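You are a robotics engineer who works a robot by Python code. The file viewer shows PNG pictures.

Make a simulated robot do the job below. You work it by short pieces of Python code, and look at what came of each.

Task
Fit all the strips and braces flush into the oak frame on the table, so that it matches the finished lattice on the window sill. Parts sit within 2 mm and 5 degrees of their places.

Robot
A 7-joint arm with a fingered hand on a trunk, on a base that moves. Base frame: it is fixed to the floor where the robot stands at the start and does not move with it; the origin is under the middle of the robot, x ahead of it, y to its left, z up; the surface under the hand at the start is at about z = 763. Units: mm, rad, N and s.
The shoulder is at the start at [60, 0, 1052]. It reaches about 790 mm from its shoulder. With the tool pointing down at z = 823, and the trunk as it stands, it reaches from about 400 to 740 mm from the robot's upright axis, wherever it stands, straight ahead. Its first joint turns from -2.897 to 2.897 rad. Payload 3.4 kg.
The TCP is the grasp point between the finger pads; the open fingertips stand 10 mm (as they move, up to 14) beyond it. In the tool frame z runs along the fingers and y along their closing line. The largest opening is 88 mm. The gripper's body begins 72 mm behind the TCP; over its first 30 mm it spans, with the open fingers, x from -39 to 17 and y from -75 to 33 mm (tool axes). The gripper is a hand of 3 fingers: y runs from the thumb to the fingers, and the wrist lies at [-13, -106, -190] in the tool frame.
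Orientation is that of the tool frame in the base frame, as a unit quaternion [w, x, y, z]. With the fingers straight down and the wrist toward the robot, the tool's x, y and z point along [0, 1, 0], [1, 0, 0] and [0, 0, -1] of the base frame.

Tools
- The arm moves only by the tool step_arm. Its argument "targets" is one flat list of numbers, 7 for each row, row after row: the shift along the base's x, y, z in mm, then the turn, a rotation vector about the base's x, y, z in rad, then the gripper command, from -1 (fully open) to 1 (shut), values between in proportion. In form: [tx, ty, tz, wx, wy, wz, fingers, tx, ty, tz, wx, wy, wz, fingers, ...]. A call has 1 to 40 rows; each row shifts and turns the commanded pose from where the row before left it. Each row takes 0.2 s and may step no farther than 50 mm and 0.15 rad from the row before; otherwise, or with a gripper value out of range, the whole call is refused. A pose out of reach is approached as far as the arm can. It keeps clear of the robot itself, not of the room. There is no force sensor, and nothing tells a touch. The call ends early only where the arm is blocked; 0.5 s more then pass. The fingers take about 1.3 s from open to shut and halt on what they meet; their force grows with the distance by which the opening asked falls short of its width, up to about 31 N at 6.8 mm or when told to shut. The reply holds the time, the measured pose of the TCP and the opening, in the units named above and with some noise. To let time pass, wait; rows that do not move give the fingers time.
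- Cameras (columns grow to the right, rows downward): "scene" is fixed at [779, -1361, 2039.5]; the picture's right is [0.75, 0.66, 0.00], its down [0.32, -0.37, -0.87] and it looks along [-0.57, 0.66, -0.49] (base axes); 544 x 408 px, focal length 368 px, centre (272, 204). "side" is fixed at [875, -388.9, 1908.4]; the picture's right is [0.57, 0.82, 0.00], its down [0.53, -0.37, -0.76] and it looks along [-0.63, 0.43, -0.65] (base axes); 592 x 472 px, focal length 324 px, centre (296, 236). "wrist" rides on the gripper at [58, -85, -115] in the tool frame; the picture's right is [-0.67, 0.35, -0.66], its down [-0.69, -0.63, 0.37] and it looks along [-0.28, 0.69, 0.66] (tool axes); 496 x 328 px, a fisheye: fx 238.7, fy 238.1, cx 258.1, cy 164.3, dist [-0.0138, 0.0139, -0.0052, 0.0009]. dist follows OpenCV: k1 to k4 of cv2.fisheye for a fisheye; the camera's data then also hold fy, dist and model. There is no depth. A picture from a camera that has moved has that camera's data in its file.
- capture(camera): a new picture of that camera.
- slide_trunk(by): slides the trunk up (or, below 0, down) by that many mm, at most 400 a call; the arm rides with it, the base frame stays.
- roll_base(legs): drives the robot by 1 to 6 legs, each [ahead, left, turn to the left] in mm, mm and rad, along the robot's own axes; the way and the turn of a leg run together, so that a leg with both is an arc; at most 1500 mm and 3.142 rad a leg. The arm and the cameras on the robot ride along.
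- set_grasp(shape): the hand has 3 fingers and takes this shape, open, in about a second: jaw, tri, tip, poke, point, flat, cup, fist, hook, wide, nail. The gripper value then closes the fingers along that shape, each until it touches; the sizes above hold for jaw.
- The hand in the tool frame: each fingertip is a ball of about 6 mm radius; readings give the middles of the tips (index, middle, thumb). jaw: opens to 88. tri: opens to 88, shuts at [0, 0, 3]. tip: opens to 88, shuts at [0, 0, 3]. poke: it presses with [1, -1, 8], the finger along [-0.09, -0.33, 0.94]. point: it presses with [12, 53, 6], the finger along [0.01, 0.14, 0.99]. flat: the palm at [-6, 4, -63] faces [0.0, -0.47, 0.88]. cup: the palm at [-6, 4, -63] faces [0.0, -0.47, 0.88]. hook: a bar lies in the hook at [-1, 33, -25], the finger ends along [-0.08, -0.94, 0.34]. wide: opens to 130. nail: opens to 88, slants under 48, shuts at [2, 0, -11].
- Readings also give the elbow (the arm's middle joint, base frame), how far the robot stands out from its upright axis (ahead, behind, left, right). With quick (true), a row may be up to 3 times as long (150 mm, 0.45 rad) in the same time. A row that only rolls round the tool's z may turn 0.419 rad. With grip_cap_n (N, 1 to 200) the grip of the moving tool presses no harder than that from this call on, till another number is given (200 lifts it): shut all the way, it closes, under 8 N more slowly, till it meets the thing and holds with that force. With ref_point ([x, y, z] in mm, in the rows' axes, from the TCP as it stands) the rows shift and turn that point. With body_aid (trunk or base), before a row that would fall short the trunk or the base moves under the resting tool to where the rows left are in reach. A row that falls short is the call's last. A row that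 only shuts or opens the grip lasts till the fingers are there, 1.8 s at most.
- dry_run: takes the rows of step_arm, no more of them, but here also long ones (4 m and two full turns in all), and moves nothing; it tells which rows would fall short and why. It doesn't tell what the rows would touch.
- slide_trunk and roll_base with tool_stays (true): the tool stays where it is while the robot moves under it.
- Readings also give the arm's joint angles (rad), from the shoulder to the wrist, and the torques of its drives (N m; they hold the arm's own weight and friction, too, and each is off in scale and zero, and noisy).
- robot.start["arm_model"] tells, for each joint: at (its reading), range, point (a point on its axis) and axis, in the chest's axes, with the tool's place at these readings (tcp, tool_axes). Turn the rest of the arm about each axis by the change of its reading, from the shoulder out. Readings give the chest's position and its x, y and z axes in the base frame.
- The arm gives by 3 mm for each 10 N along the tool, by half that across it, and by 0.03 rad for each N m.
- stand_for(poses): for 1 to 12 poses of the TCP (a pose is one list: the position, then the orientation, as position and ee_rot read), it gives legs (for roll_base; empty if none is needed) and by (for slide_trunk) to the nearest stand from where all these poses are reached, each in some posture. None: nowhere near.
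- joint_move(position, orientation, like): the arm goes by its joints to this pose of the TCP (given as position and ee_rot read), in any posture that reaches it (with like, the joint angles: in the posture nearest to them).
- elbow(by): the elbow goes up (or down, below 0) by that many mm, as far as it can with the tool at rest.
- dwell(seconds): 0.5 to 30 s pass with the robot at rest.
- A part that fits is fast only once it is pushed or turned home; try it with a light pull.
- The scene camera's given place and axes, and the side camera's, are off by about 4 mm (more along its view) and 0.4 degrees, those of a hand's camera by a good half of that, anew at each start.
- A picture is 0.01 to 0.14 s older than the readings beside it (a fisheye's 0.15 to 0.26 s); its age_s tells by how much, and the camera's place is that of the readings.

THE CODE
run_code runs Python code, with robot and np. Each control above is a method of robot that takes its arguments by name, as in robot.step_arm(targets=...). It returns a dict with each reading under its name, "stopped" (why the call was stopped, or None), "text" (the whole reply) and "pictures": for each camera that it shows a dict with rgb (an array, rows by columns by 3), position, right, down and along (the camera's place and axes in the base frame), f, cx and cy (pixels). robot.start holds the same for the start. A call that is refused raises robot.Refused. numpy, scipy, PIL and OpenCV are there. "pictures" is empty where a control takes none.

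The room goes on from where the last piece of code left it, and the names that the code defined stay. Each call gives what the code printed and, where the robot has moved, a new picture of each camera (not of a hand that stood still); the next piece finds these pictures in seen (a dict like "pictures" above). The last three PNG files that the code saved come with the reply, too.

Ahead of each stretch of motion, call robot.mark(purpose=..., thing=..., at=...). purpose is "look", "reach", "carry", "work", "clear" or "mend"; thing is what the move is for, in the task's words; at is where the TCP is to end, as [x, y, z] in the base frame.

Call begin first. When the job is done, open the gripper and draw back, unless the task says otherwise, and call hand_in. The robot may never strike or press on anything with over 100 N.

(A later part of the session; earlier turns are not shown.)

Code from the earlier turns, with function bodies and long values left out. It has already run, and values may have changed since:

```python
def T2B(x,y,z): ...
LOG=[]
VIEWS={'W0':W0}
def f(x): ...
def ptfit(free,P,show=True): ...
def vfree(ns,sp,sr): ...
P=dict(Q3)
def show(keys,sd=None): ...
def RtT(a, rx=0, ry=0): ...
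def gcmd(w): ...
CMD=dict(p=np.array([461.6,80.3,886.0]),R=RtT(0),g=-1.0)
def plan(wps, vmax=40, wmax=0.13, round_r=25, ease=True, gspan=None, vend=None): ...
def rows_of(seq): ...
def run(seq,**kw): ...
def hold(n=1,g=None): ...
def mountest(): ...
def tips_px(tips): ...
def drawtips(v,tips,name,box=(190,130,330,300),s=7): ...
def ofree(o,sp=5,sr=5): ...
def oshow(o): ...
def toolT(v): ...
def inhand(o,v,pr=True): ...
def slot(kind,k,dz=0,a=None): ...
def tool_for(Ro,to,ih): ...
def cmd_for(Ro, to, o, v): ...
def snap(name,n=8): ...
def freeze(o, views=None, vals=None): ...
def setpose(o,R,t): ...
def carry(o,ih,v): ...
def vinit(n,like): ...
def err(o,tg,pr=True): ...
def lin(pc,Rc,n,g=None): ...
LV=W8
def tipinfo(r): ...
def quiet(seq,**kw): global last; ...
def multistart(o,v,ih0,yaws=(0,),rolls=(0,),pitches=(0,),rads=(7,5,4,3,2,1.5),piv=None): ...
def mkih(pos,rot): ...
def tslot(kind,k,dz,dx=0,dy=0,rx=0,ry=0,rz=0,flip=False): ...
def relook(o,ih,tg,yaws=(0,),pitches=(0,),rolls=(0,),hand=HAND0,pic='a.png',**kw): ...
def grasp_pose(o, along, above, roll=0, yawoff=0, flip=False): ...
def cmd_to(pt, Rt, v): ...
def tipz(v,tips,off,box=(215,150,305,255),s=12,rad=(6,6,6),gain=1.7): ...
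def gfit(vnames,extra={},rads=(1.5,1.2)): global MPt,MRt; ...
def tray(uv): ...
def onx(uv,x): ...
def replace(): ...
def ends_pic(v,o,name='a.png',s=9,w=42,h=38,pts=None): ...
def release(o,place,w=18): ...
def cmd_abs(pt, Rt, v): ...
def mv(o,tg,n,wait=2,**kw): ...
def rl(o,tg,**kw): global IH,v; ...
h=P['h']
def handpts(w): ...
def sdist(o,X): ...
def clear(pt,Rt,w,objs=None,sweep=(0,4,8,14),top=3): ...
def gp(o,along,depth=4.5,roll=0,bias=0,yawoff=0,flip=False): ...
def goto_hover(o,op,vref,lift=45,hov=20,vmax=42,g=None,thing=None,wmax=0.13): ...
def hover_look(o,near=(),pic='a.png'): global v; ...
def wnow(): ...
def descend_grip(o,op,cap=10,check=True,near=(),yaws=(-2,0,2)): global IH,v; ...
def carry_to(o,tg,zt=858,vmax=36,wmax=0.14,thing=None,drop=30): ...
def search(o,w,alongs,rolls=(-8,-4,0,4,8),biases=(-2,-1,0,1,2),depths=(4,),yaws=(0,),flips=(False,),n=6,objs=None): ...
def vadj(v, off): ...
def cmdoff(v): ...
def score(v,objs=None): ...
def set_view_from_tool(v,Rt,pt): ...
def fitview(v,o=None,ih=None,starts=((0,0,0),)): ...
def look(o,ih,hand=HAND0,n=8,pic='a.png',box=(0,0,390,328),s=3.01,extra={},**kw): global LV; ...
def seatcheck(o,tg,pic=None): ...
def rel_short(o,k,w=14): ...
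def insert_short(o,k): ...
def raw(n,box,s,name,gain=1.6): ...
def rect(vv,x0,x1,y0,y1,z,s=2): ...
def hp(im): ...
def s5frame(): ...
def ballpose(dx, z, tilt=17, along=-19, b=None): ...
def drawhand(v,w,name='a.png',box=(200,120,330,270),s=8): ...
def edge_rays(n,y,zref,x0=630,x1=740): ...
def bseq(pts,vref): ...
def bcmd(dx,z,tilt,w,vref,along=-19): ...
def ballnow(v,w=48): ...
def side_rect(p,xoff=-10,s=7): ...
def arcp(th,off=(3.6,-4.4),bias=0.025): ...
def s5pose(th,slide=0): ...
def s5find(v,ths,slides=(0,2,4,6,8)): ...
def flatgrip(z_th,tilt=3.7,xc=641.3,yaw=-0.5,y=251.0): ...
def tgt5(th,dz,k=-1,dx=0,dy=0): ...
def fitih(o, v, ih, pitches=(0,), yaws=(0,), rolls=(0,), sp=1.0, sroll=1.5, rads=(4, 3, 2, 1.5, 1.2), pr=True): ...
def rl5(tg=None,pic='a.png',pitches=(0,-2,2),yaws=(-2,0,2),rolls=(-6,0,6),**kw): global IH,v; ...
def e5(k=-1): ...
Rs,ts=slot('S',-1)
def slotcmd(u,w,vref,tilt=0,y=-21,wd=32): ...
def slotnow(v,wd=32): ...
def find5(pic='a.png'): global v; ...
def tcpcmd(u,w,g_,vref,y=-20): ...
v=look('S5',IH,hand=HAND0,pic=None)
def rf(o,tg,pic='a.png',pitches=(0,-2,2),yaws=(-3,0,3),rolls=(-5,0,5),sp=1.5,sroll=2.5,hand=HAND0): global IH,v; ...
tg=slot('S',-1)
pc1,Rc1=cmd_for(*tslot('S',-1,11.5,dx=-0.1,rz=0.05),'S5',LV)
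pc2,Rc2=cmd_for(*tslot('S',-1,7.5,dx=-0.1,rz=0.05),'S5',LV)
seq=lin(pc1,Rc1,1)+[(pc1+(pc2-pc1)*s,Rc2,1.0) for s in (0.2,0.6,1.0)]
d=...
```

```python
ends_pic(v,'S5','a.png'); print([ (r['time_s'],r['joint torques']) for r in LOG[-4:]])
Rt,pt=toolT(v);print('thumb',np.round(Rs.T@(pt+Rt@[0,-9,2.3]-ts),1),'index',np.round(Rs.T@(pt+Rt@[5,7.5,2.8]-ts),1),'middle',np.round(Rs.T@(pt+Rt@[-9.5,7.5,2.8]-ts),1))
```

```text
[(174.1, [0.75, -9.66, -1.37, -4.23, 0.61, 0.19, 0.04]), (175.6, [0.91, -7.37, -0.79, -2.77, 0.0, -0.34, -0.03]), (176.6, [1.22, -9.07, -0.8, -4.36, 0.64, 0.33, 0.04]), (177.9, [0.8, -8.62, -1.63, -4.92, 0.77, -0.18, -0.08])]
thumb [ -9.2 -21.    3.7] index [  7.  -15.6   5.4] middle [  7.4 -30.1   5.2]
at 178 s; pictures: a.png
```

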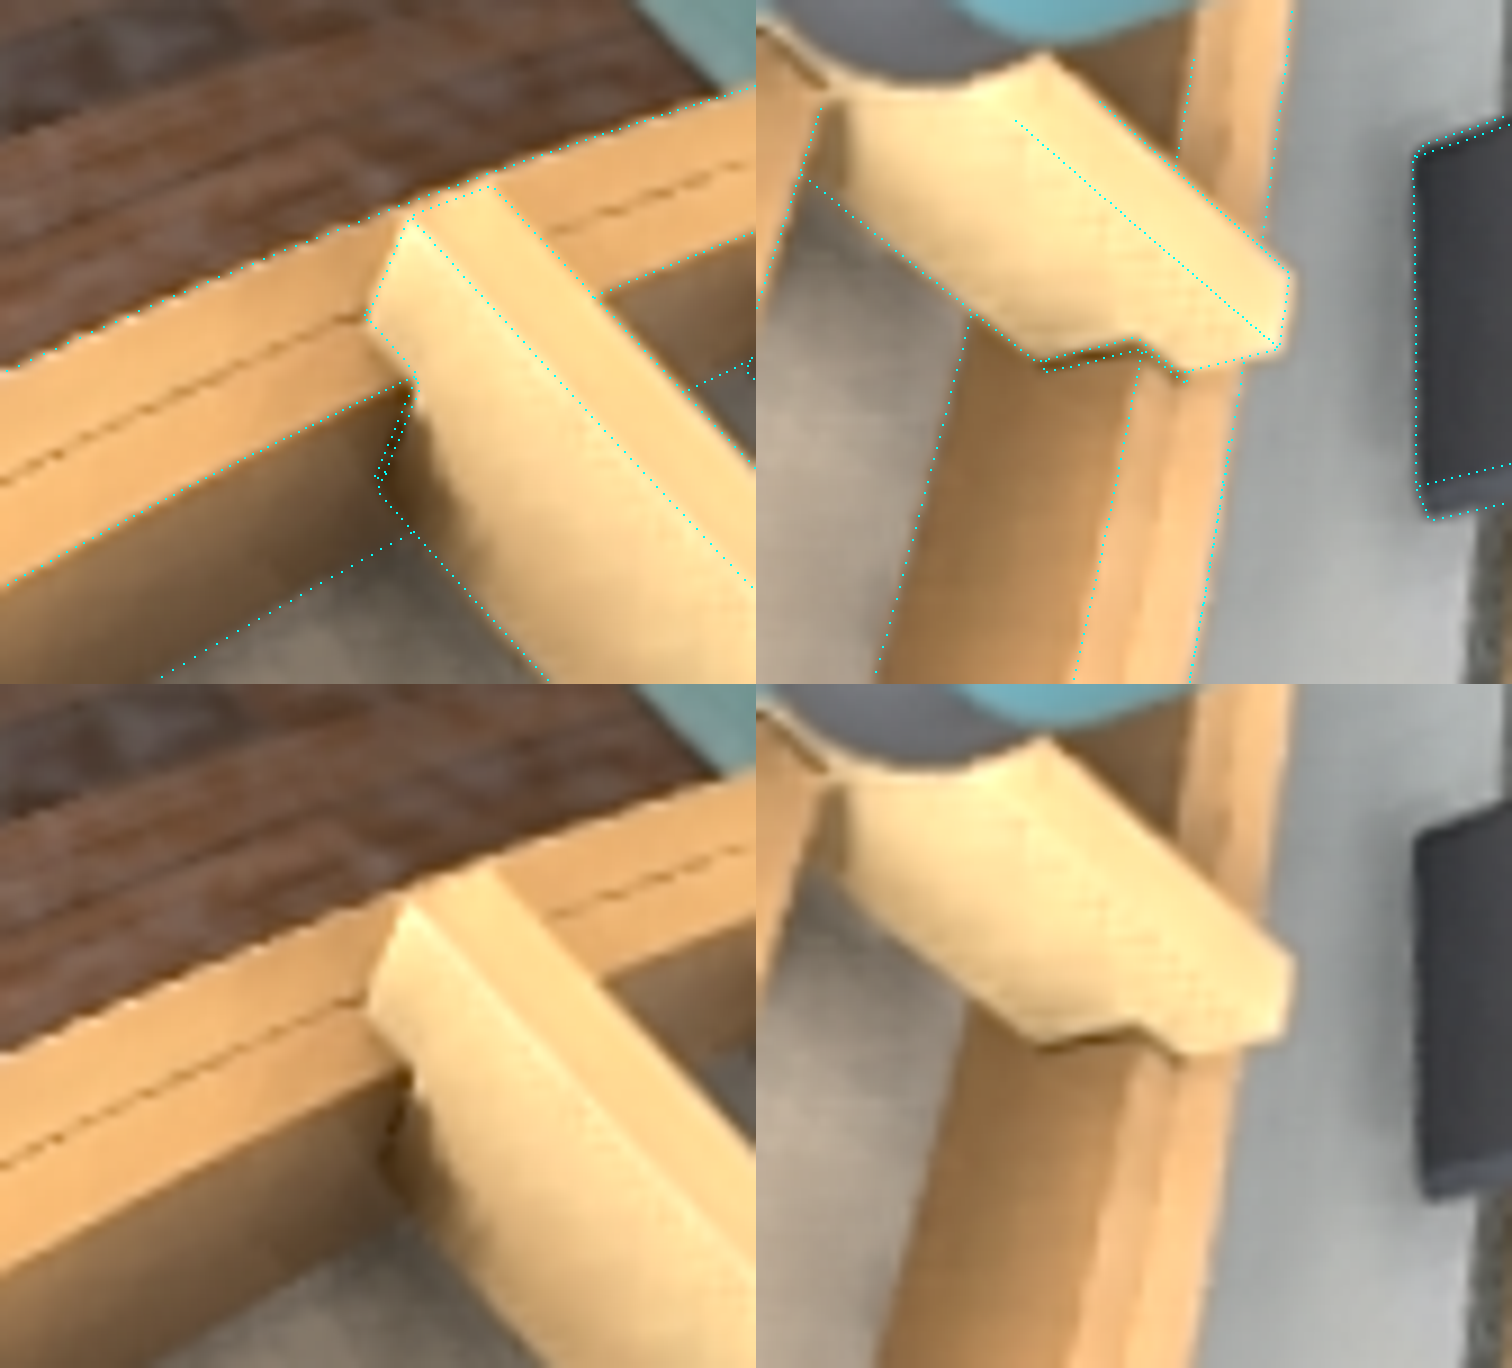

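```python
pc1,Rc1=cmd_for(*tslot('S',-1,10.8,dx=-0.5,rz=-0.35),'S5',LV); pc2,Rc2=cmd_for(*tslot('S',-1,8.0,dx=-0.5,rz=-0.35),'S5',LV)
seq=lin(pc1,Rc1,1)+[(pc1+(pc2-pc1)*s,Rc2,1.0) for s in (0.3,1.0)]
r=run(seq+[seq[-1]]*2);d,e,ends=rf('S5',tg,pic=None)
if d[2]<9.0:
    r=mv('S5',tslot('S',-1,-1.5,dx=-0.3),4);d,e,ends=rf('S5',tg,pic='a.png')
```

```text
t 179.0 T [461.2 378.6 811.8] rot deg [ 8.06 -2.85 91.95] w 4.6 stopped None
  q [-0.888, 0.576, -0.567, 1.656, 1.159, 1.288, -2.063] tau [1.49, -9.41, -1.58, -4.25, 0.58, -0.31, -0.06] chest [-72.4, 202.9, 921.8]
  read-cmd [-1.1  1.4 -0.7] [ 0.04 -0.22  0.19] rows 5
W88 view scores [1563, 1560, 1559] cmd-true [ 1.2  0.7 -0.5] [0.1 0.2 0. ]
S5 in hand: pos [ 1.2  21.22  1.65] rot [-2.62  6.88 -0.96]
S5 err [0.48 0.52 7.13] rot [-1.66 -0.57 -0.13] bottom ends + [ 0.94 -0.15  4.18] - [ 0.45 -0.06 10.1 ]
t 180.3 T [460.9 377.2 803.8] rot deg [ 8.3  -0.97 91.71] w 4.6 stopped None
  q [-0.874, 0.614, -0.559, 1.628, 1.155, 1.306, -2.047] tau [2.07, -8.02, -2.62, -4.44, 0.18, -0.96, -0.09] chest [-72.8, 202.9, 921.8]
  read-cmd [-1.8  0.8  0.5] [ 0.05 -0.28 -0.07] rows 6
W89 view scores [1518, 1518, 1516] cmd-true [ 0.9  0.6 -1. ] [-0.2  0.3  0.1]
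S5 in hand: pos [ 0.35 20.98  3.78] rot [-1.85  6.54 -0.36]
S5 err [-1.33 -0.63  0.94] rot [ 0.6  -0.69  0.6 ] bottom ends + [-2.15 -0.41  2.01] - [-0.   -0.39 -0.13]
at 180 s; pictures: scene, wrist, side, a.png
```

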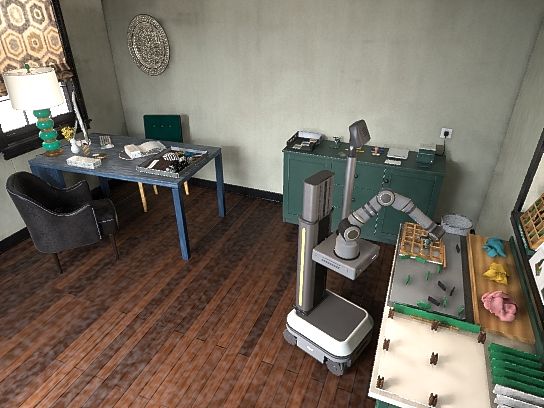

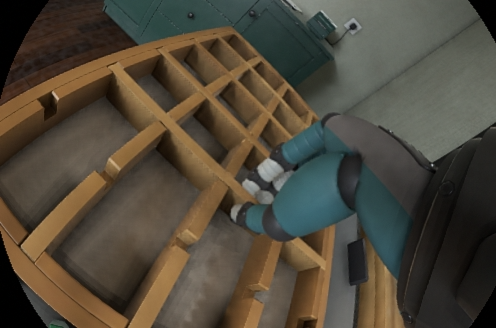

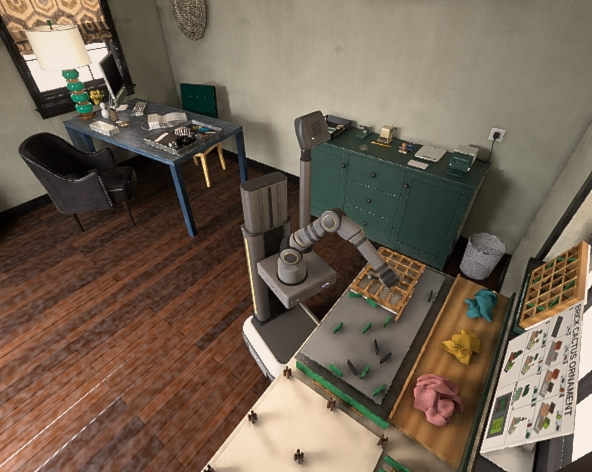

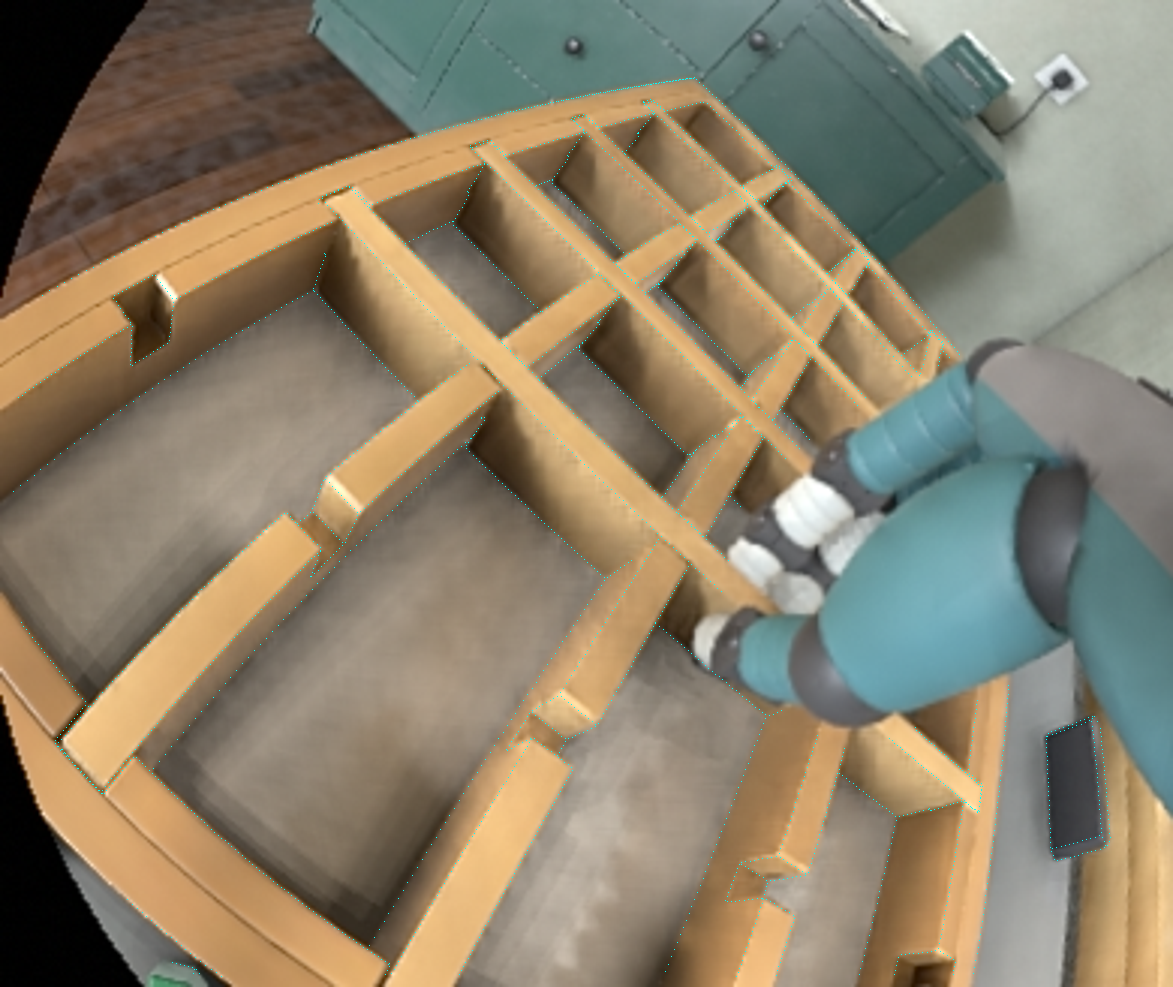

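```python
def handpts(w):
    s=w/2+6;out=[]
    th=[np.array([0.3,-s,2.0]),np.array([0,-s-10.5,-13.5]),np.array([0,-s-20-(20-w)*0.3,-38])]
    ix=[np.array([5.2,s,3.]),np.array([6,s+7.5,-8.5]),np.array([7.5,s+15.5+(20-w)*0.15,-27])]
    md=[np.array([-9,s,3.3]),np.array([-10.5,s+9.5,-8.5]),np.array([-13,s+19+(20-w)*0.15,-28])]
    for nm,ch,rs in (('thumb',th,(6.6,7.5,9)),('index',ix,(6,6.8,7.5)),('middle',md,(6,6.8,7.5))):
        for i in range(2):
            for u in np.linspace(0,1,7): out.append((nm,ch[i]+(ch[i+1]-ch[i])*u,rs[i]+(rs[i+1]-rs[i])*u))
    return out
for al in (-72,-76,-80): print(al,clear(*gp('S3',al,4.5),16,top=4))
rel_short('S5',-1)
op=(-77,4.5)
goto_hover('S3',op,VIEWS['W33'],g=gcmd(15.5));last=LOG[-1]
hover_look('S3',near=('G3',));seatcheck('S5',slot('S',-1));print(clear(*gp('S3',*op),wnow(),top=4))
```

```text
-72 [(3.4, 'S3', 'thumb'), (6.2, 'F', 'thumb'), (16.4, 'G3', 'thumb'), (35.2, 'L2', 'thumb')]
-76 [(3.4, 'S3', 'thumb'), (10.1, 'F', 'thumb'), (12.6, 'G3', 'thumb'), (37.3, 'L2', 'thumb')]
-80 [(3.4, 'S3', 'thumb'), (8.9, 'G3', 'thumb'), (14.1, 'F', 'thumb'), (39.7, 'L2', 'thumb')]
t 181.7 w 14.0 [[4.3, 12.8, 3.2], [-9.7, 12.4, 3.0], [-0.1, -13.2, 1.7]] yaw -1.6 sep 25.9 thumb along 1.9
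t 185.5 T [561.3 247.7 819.4] rot deg [ 0.03 -0.16  1.95] w 15.9 stopped None
  q [-1.19, 0.574, -0.974, 1.778, 0.958, 0.494, -0.641] tau [1.14, -8.05, -2.41, -3.66, 0.27, -0.32, 0.05] chest [-72.1, 203.0, 921.9]
  read-cmd [ 0.5  0.  -0.2] [-0.15 -0.01  0.01] rows 19
t 185.5 w 15.9 [[5.5, 14.0, 4.5], [-9.7, 12.4, 3.0], [0.2, -14.0, 2.0]] yaw -6.0 sep 27.3 thumb along -0.6
W90 view scores [956, 956, 956] cmd-true [ 0.7 -1.7 -2.4] [0.2 0.  0.1]
W90 n 1337 med|r| 0.18 | 
S3 {'x': 559.31, 'y': 326.05, 'z': 0, 'a': 1.69, 'rx': 0.0, 'ry': 0}
G3 {'x': 535.93, 'y': 201.89, 'z': 0, 'a': -0.07, 'rx': 0.0, 'ry': 0.0}
S5 err [-0.32 -0.11 -0.34] rot [-0.39 -0.15 -0.08] bottom ends + [-0.11 -0.26 -1.04] - [-0.41 -0.26  0.35]
[(3.0, 'S3', 'thumb'), (11.3, 'F', 'thumb'), (11.6, 'G3', 'thumb'), (38.0, 'L2', 'thumb')]
at 186 s; pictures: scene, wrist, side, a.png
```

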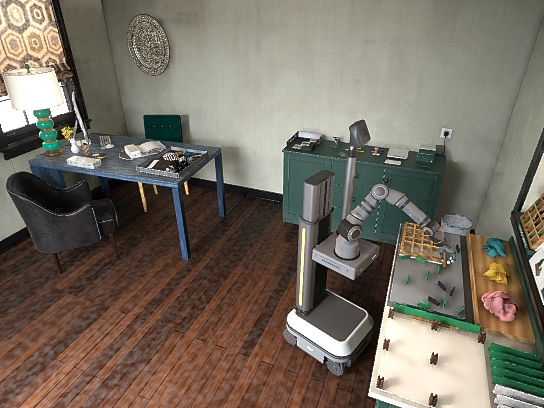

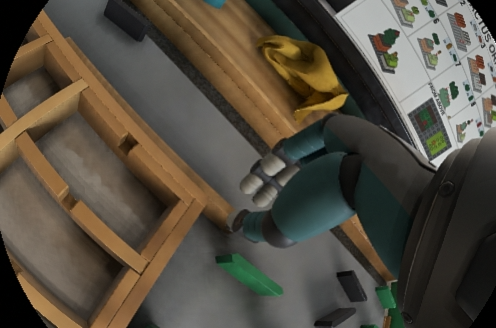

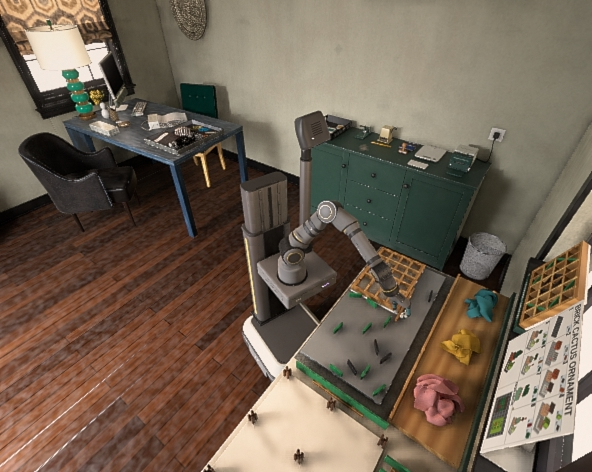

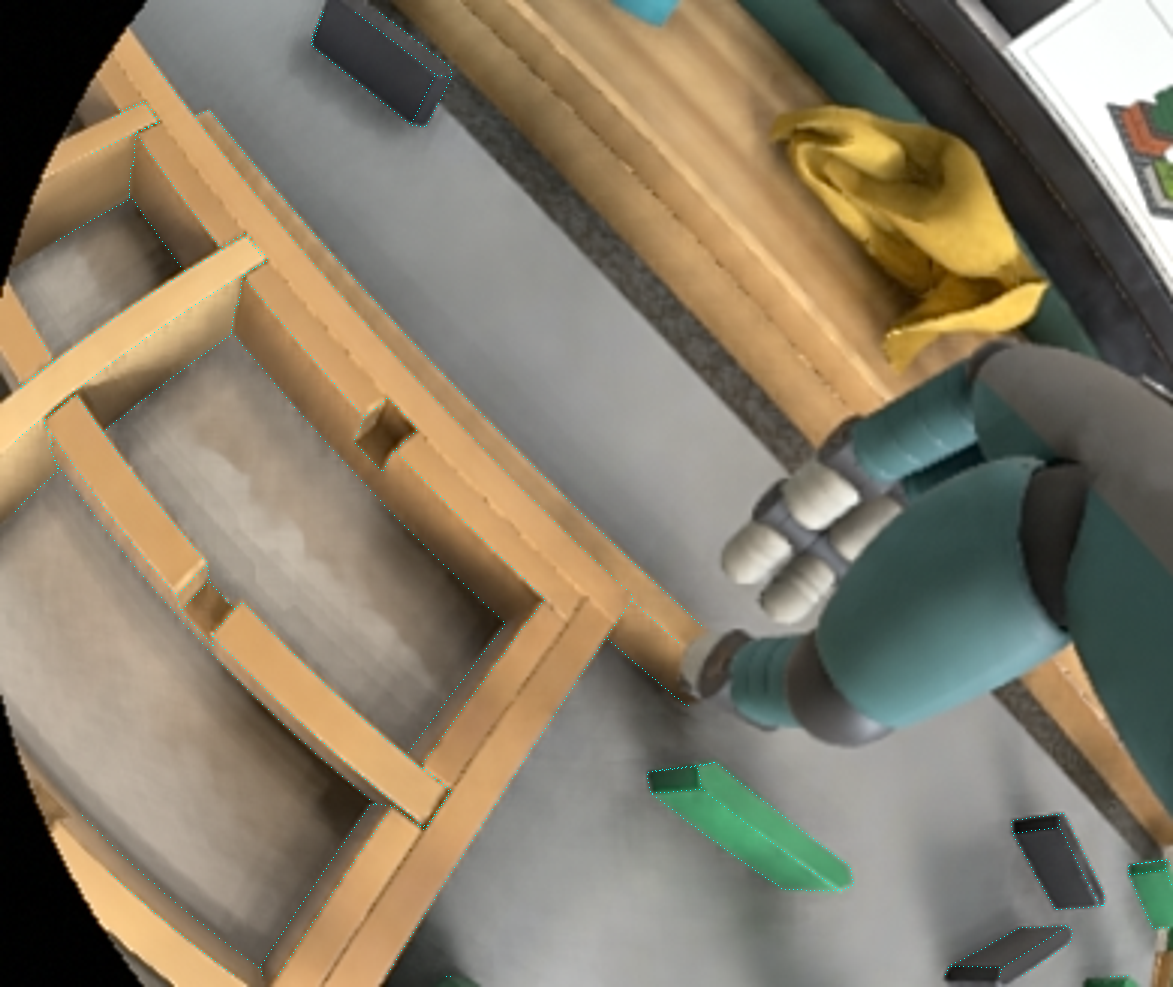

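```python
o='S3'
pt,Rt=gp(o,*op);pc,Rc=cmd_to(pt,Rt,LV)
seq=plan([(pc+[0,0,14],Rc,None),(pc,Rc,None)],vmax=12,round_r=5);r=run(seq)
r=quiet(hold(1,1.0)+hold(2,1.0),grip_cap_n=10)
IH=mkih([0,77,5],[0,2,0])
rf(o,None,pitches=(0,),yaws=(-2,0,2),rolls=(-3,2,7));oshow(o)
```

```text
t 187.1 T [562.1 246.7 792.2] rot deg [ 0.03 -0.16  1.38] w 15.9 stopped None
  q [-1.141, 0.614, -0.908, 1.798, 1.058, 0.436, -0.724] tau [1.44, -7.63, -2.3, -4.35, 0.27, -0.17, 0.05] chest [-72.1, 203.0, 921.8]
  read-cmd [-0.2 -0.8 -0.8] [-0.21 -0.19 -0.45] rows 5
t 188.5 w 3.4 [[5.8, 6.0, 3.3], [-8.3, 6.6, 2.8], [-1.4, -8.9, 1.9]] yaw 2.4 sep 15.2 thumb along 0.5
W91 view scores [740, 739, 739] cmd-true [-0.2  0.2  0.3] [0.3 0.3 0.4]
S3 in hand: pos [-3.8  76.07  4.06] rot [ 1.53 -5.13  0.56]
S3 {'x': 556.9, 'y': 323.16, 'z': -3.28, 'a': 1.95, 'rx': 1.43, 'ry': -5.38}
at 189 s; pictures: scene, wrist, side, a.png
```

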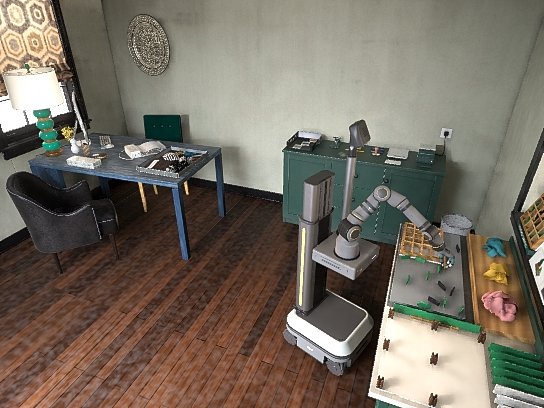

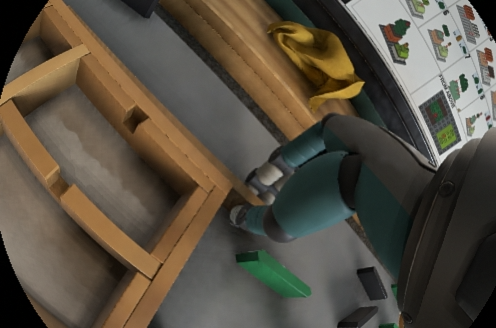

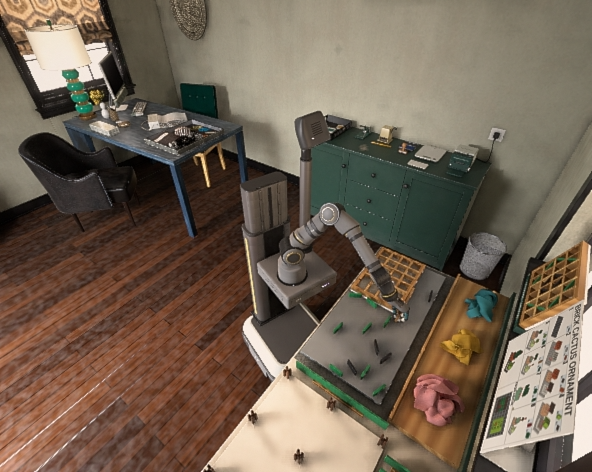

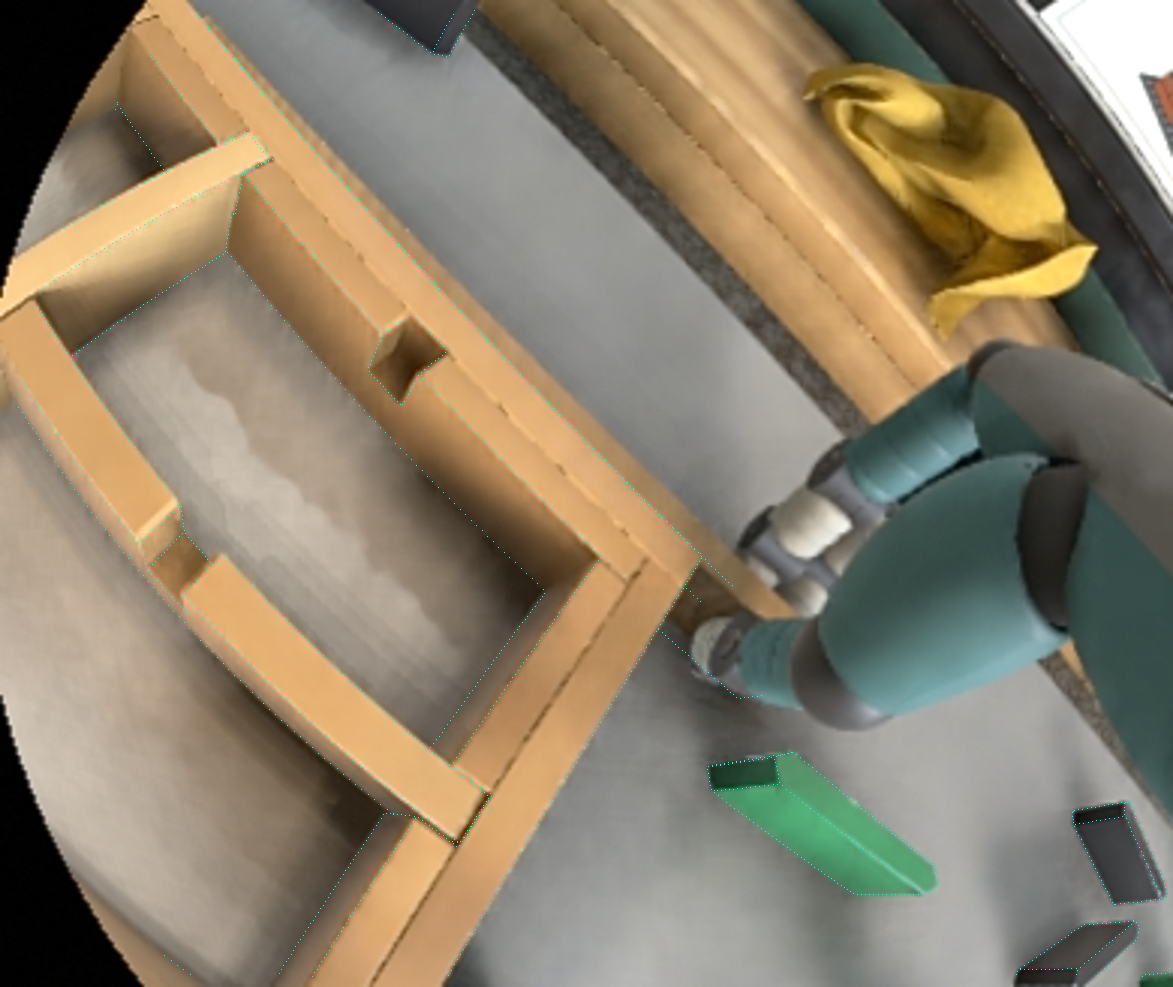

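```python
p0=CMD['p'].copy();pc=p0+[28,-50,0.3]
robot.mark(purpose='work',thing='short strip, slid clear of the frame',at=[float(x) for x in T2B(*pc)])
seq=plan([(pc,None,None)],vmax=12);r=run(seq+[seq[-1]]*2);tipinfo(r);last=r
IH=mkih([0,78,6.5],[0,2,0])
rf(o,None,pitches=(0,),yaws=(-4,-2,0,2,4,6),rolls=(-4,0,4));oshow(o)
```

```text
t 190.6 T [588.7 196.1 793.2] rot deg [ 0.03 -0.16  1.47] w 2.9 stopped None
  q [-0.929, 0.677, -0.834, 1.665, 1.101, 0.513, -0.831] tau [0.98, -8.97, -2.46, -3.94, 0.35, -0.31, 0.02] chest [-72.0, 203.0, 921.8]
  read-cmd [-1.6 -1.4 -0.1] [-0.21 -0.19 -0.36] rows 10
t 190.6 w 2.9 [[5.8, 6.0, 3.3], [-8.9, 5.9, 2.7], [0.2, -9.4, 1.8]] yaw -0.4 sep 15.4 thumb along 1.6
W92 view scores [421, 421, 419] cmd-true [ 1.1 -1.  -0.3] [0.2 0.2 0.4]
S3 in hand: pos [-2.33 79.05  7.34] rot [-0.31  2.78  1.34]
S3 {'x': 584.87, 'y': 277.41, 'z': 0.94, 'a': 2.79, 'rx': -0.32, 'ry': 2.65}
at 191 s; pictures: scene, wrist, side, a.png
```

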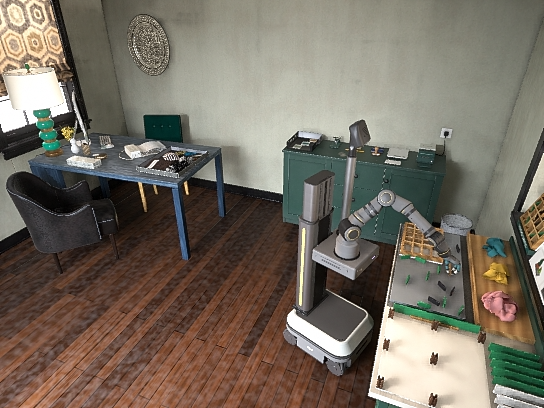

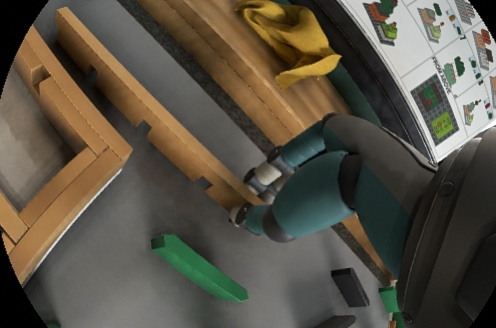

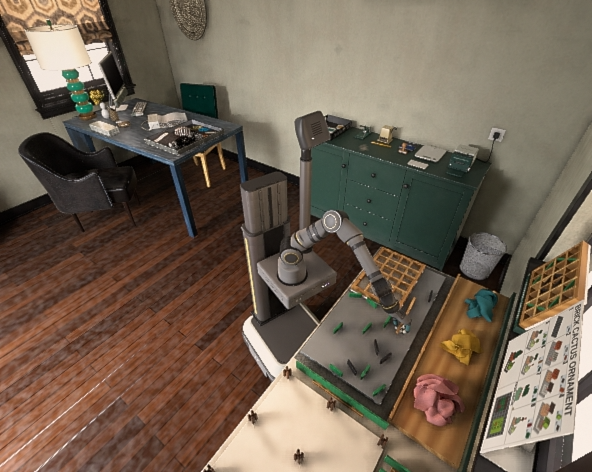

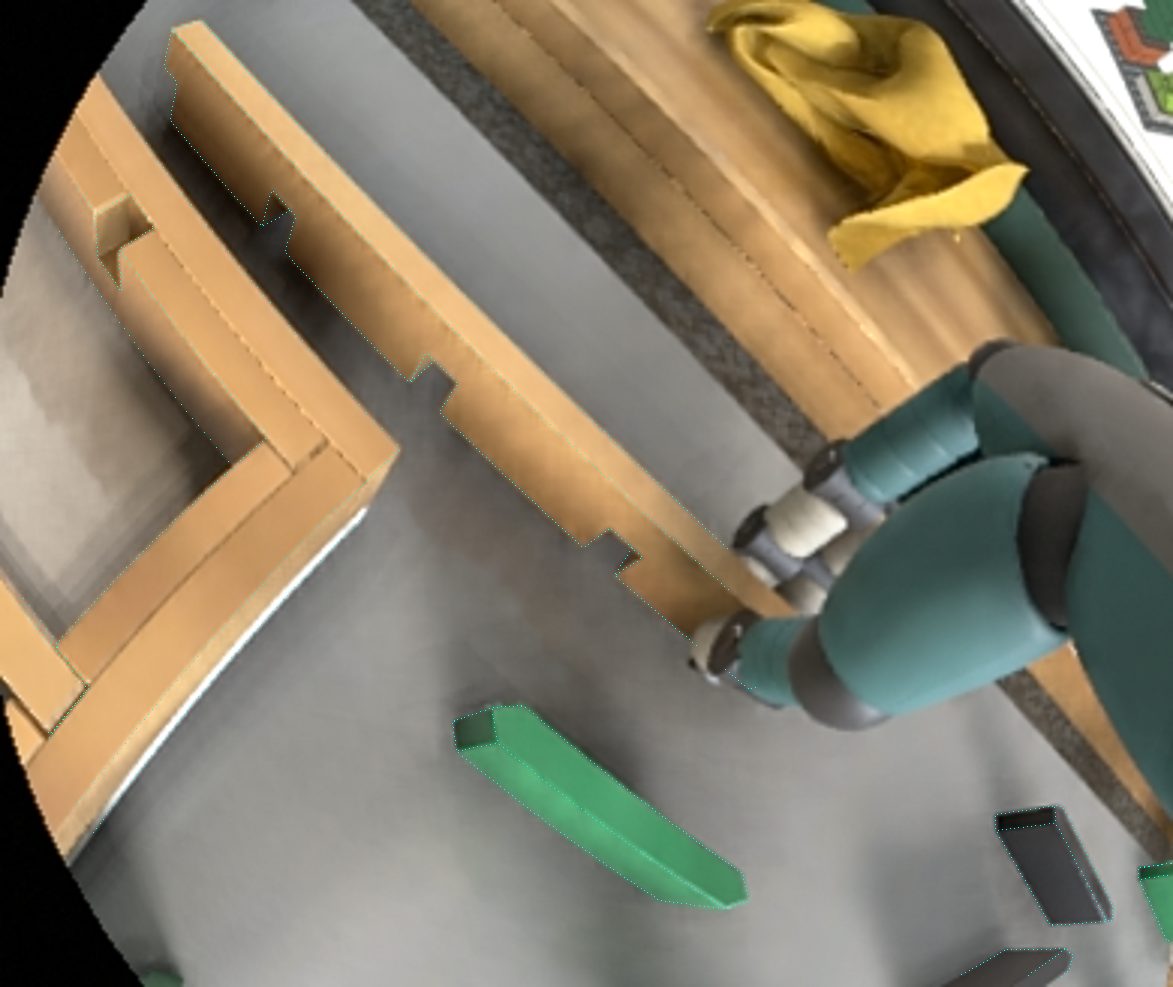

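```python
robot.mark(purpose='reach',thing='short strip',at=[float(x) for x in T2B(*(CMD['p']+[-3,58,2]))])
pc=CMD['p']-[0,0,.8]
r=quiet([(pc,CMD['R'],1.0),(pc,CMD['R'],gcmd(17)),(pc,CMD['R'],gcmd(17)),(pc,CMD['R'],gcmd(17))])
freeze(o,[q for q in VIEWS.values() if o in q.get('objs',[])]);P.update({o+'.z':0,o+'.rx':0,o+'.ry':0})
hover_look(o,pic=None)
op=(-20,4.5);print(clear(*gp(o,*op),wnow(),top=4))
pt,Rt=gp(o,*op);pc,Rc=cmd_to(pt,Rt,LV);print(CMD['p'],pc, toolT(v)[1],gp(o,-79,4.5)[0])
```

```text
t 192.3 w 17.2 [[4.9, 14.2, 2.9], [-9.1, 14.6, 3.3], [-0.8, -14.6, 2.7]] yaw 1.6 sep 29.0 thumb along 2.1
W93 view scores [493, 491, 491] cmd-true [ 0.5 -0.5 -0.6] [-0.2  0.8  0.5]
W93 n 1049 med|r| 0.13 | 
S3 {'x': 584.27, 'y': 277.05, 'z': 0, 'a': 3.71, 'rx': 0, 'ry': 0}
[(3.9, 'S3', 'thumb'), (6.5, 'F', 'thumb'), (28.2, 'G3', 'thumb'), (54.1, 'L2', 'thumb')]
[590.308 197.435 792.489] [585.943 256.429 795.366] [589.932 198.101 792.51 ] [589.386 198.219 795.388]
at 192 s; pictures: scene, wrist, side
```

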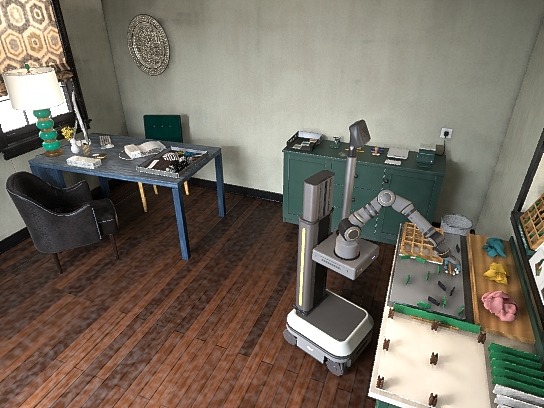

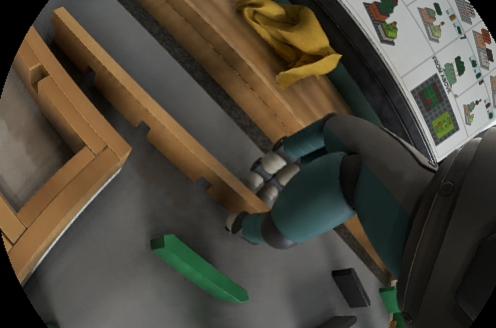

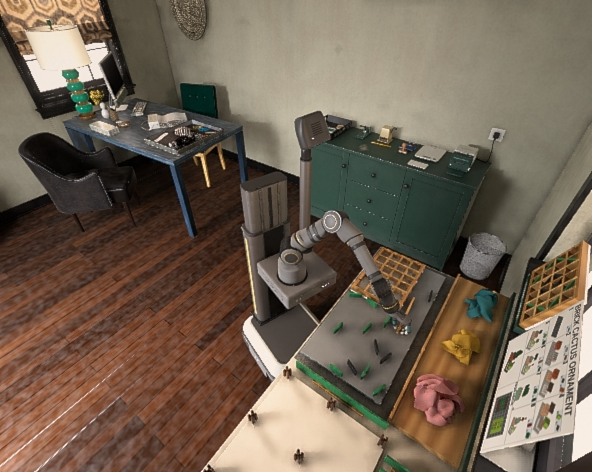

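```python
seq=plan([(pc,Rc,None)],vmax=13);r=run(seq+[seq[-1]])
r=quiet(hold(3,1.0),grip_cap_n=10)
IH=mkih([0,20,5],[0,2,0])
rf(o,None,pitches=(0,),yaws=(-4,-2,0,2,4,6),rolls=(-4,0,4,9));oshow(o)
```

```text
t 194.2 T [586.7 257.3 795.1] rot deg [0.   0.   3.76] w 17.1 stopped None
  q [-1.086, 0.695, -0.887, 1.665, 1.063, 0.508, -0.712] tau [0.61, -9.72, -2.76, -3.72, 0.16, -0.29, 0.13] chest [-72.1, 203.1, 921.3]
  read-cmd [ 0.8  0.9 -0.3] [-0.15 -0.4  -0.37] rows 8
t 195.7 w 3.0 [[3.5, 7.9, 3.9], [-9.9, 6.5, 2.7], [-0.6, -7.3, 1.3]] yaw -6.0 sep 14.7 thumb along 1.1
W94 view scores [571, 570, 567] cmd-true [ 0.1 -0.2  0.4] [0.1 0.4 0.4]
S3 in hand: pos [ 1.24 20.24  5.45] rot [ 0.03  4.16 -0.44]
S3 {'x': 585.81, 'y': 276.88, 'z': 0.49, 'a': 3.26, 'rx': 0.04, 'ry': 4.12}
at 196 s; pictures: scene, wrist, side, a.png
```

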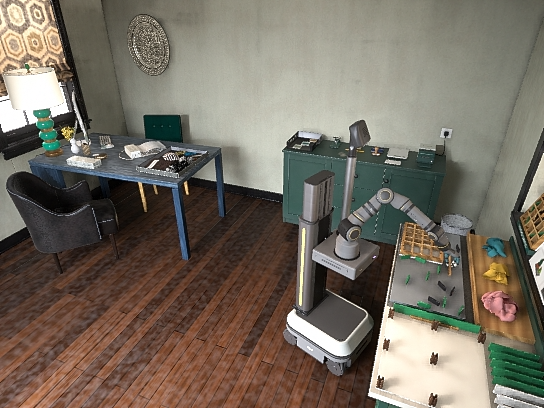

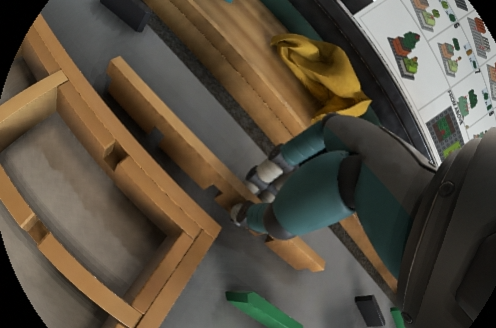

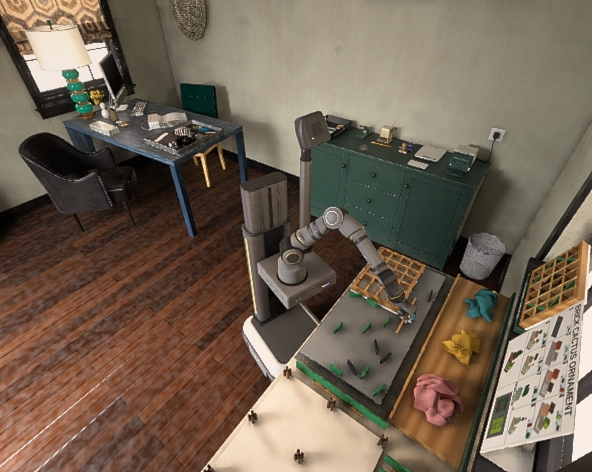

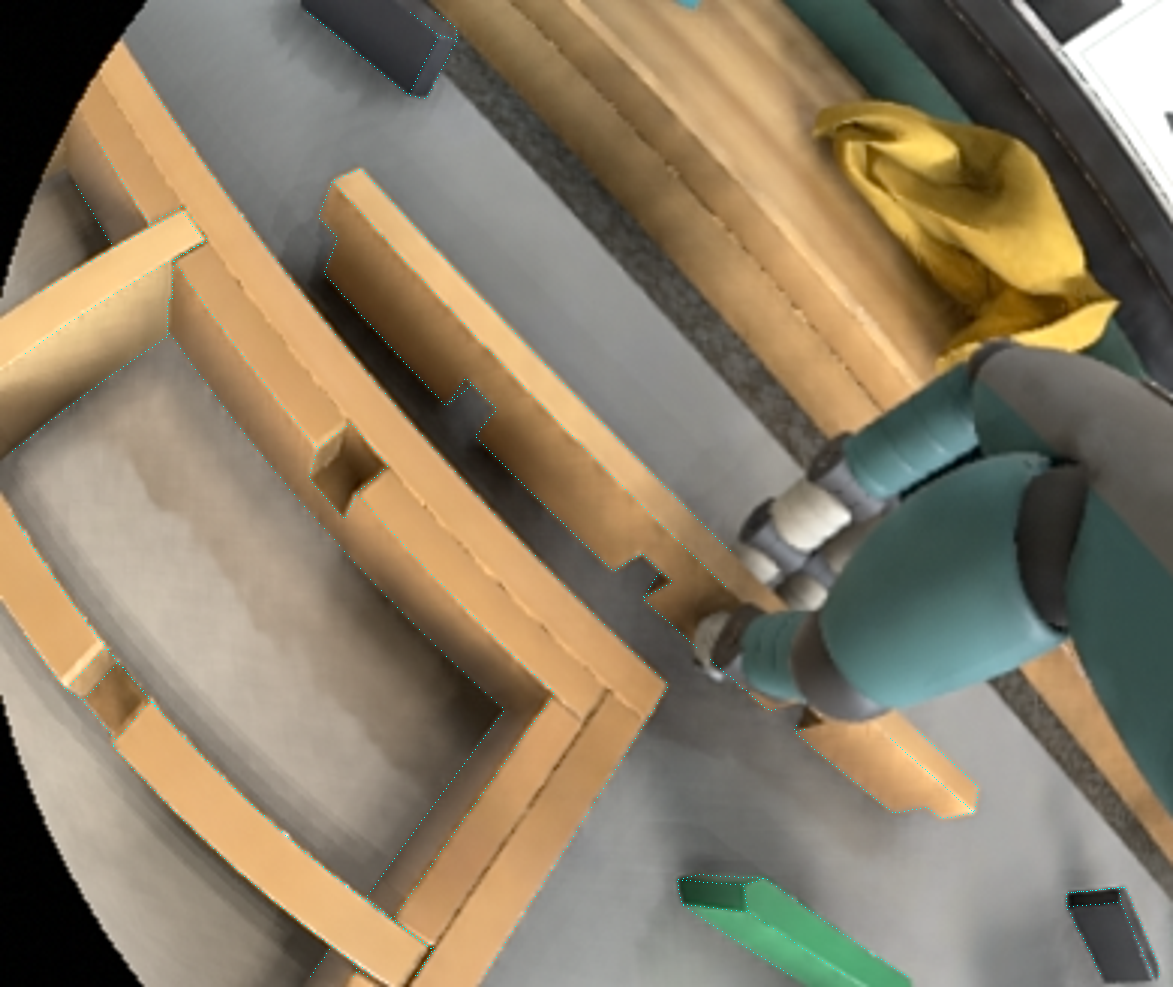

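```python
tg=slot('S',-2)
carry_to(o,tslot('S',-2,h+7),drop=h+7)
d,e,ends=rf(o,tg,pitches=(0,-2,-4),yaws=(-5,-2,0,2,5),rolls=(-5,0,5))
```

```text
t 199.6 T [461.9 325.4 829.4] rot deg [ 3.68 -1.89 91.44] w 3.0 stopped None
  q [-0.798, 0.501, -0.562, 1.669, 1.021, 1.311, -2.059] tau [0.68, -9.1, -0.88, -3.91, 0.45, 0.34, 0.1] chest [-72.1, 203.0, 921.6]
  read-cmd [ 0.4 -0.4 -2.1] [-0.02 -0.14 -0.31] rows 19
t 199.6 w 3.0 [[5.5, 7.0, 2.6], [-9.9, 6.5, 2.7], [-1.0, -9.3, 1.8]] yaw -1.9 sep 16.1 thumb along 0.7
W95 view scores [1604, 1603, 1603] cmd-true [-0.6  1.4  1.9] [0.1 0.2 0.3]
S3 in hand: pos [ 1.11 19.8   6.01] rot [ 1.23  4.65 -0.15]
S3 err [-1.73 -1.03 27.58] rot [1.11 1.04 0.44] bottom ends + [-2.88 -0.64 29.58] - [-1.36 -0.59 25.6 ]
at 200 s; pictures: scene, wrist, side, a.png
```

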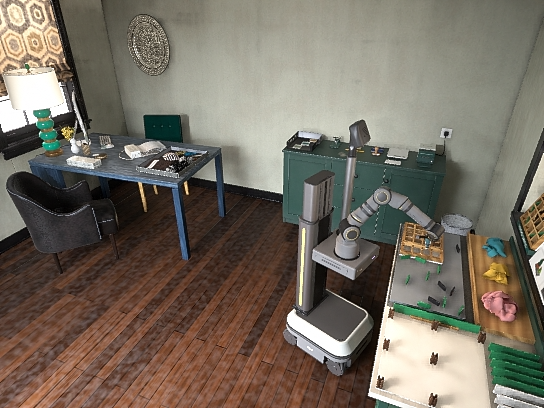

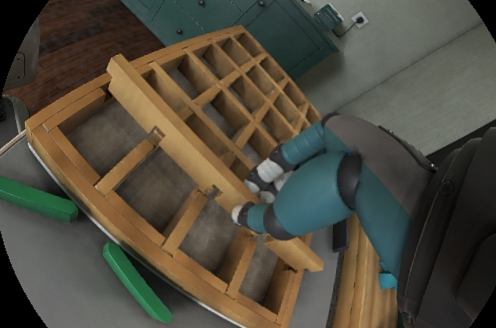

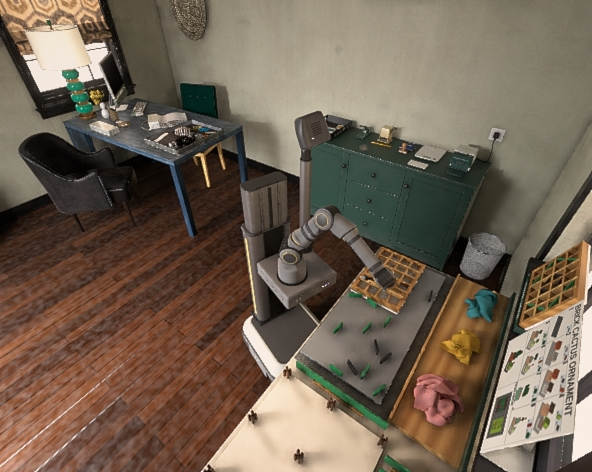

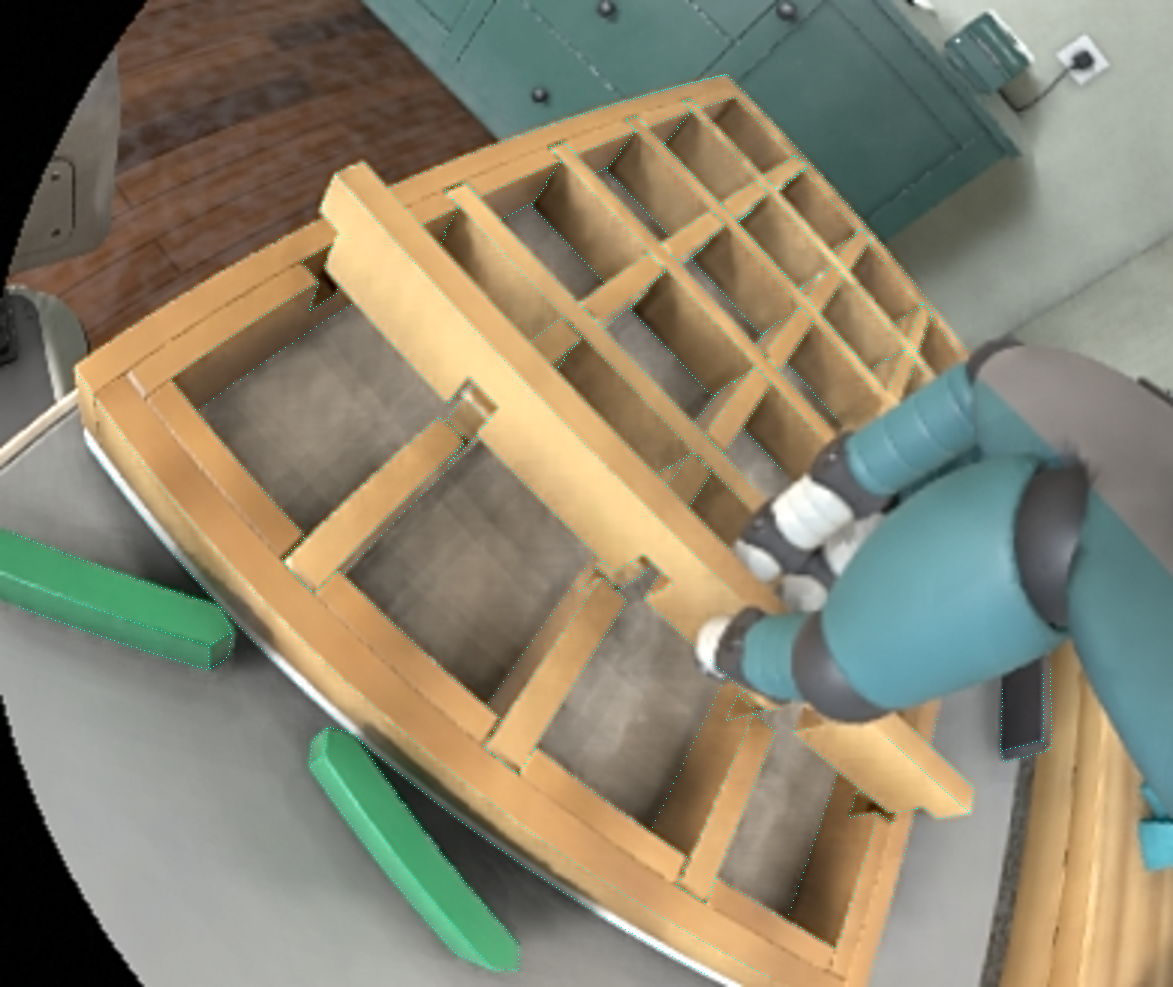

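```python
def mv2(o,tg1,tg2,fr=(0.2,0.6,1.0),n1=1,wait=2,**kw):
    pc1,Rc1=cmd_for(*tg1,o,LV); pc2,Rc2=cmd_for(*tg2,o,LV)
    seq=lin(pc1,Rc1,n1)+[(pc1+(pc2-pc1)*s,Rc2,CMD['g']) for s in fr]
    return run(seq+[seq[-1]]*wait,**kw)
r=mv2(o,tslot('S',-2,h+2.5,dx=-0.3),tslot('S',-2,13.0,dx=-0.3),n1=2)
d,e,ends=rf(o,tg,pic=None)
```

```text
t 201.2 T [461.3 327.9 817.5] rot deg [ 4.47 -3.41 91.07] w 3.2 stopped None
  q [-0.784, 0.51, -0.543, 1.707, 1.061, 1.274, -2.114] tau [1.05, -9.04, -1.21, -4.29, 0.59, -0.1, 0.02] chest [-72.4, 202.9, 921.7]
  read-cmd [0.8 0.7 0.2] [ 0.19  0.1  -0.24] rows 7
W96 view scores [1597, 1593, 1592] cmd-true [-0.5  0.8  0.7] [-0.1 -0.   0.4]
S3 in hand: pos [ 0.91 20.51  4.93] rot [-1.93  3.98  0.04]
S3 err [ 0.17  0.74 13.17] rot [-2.95 -0.88  0.04] bottom ends + [ 0.47 -0.5   7.94] - [ 0.53 -0.23 18.46]
at 201 s; pictures: scene, wrist, side
```

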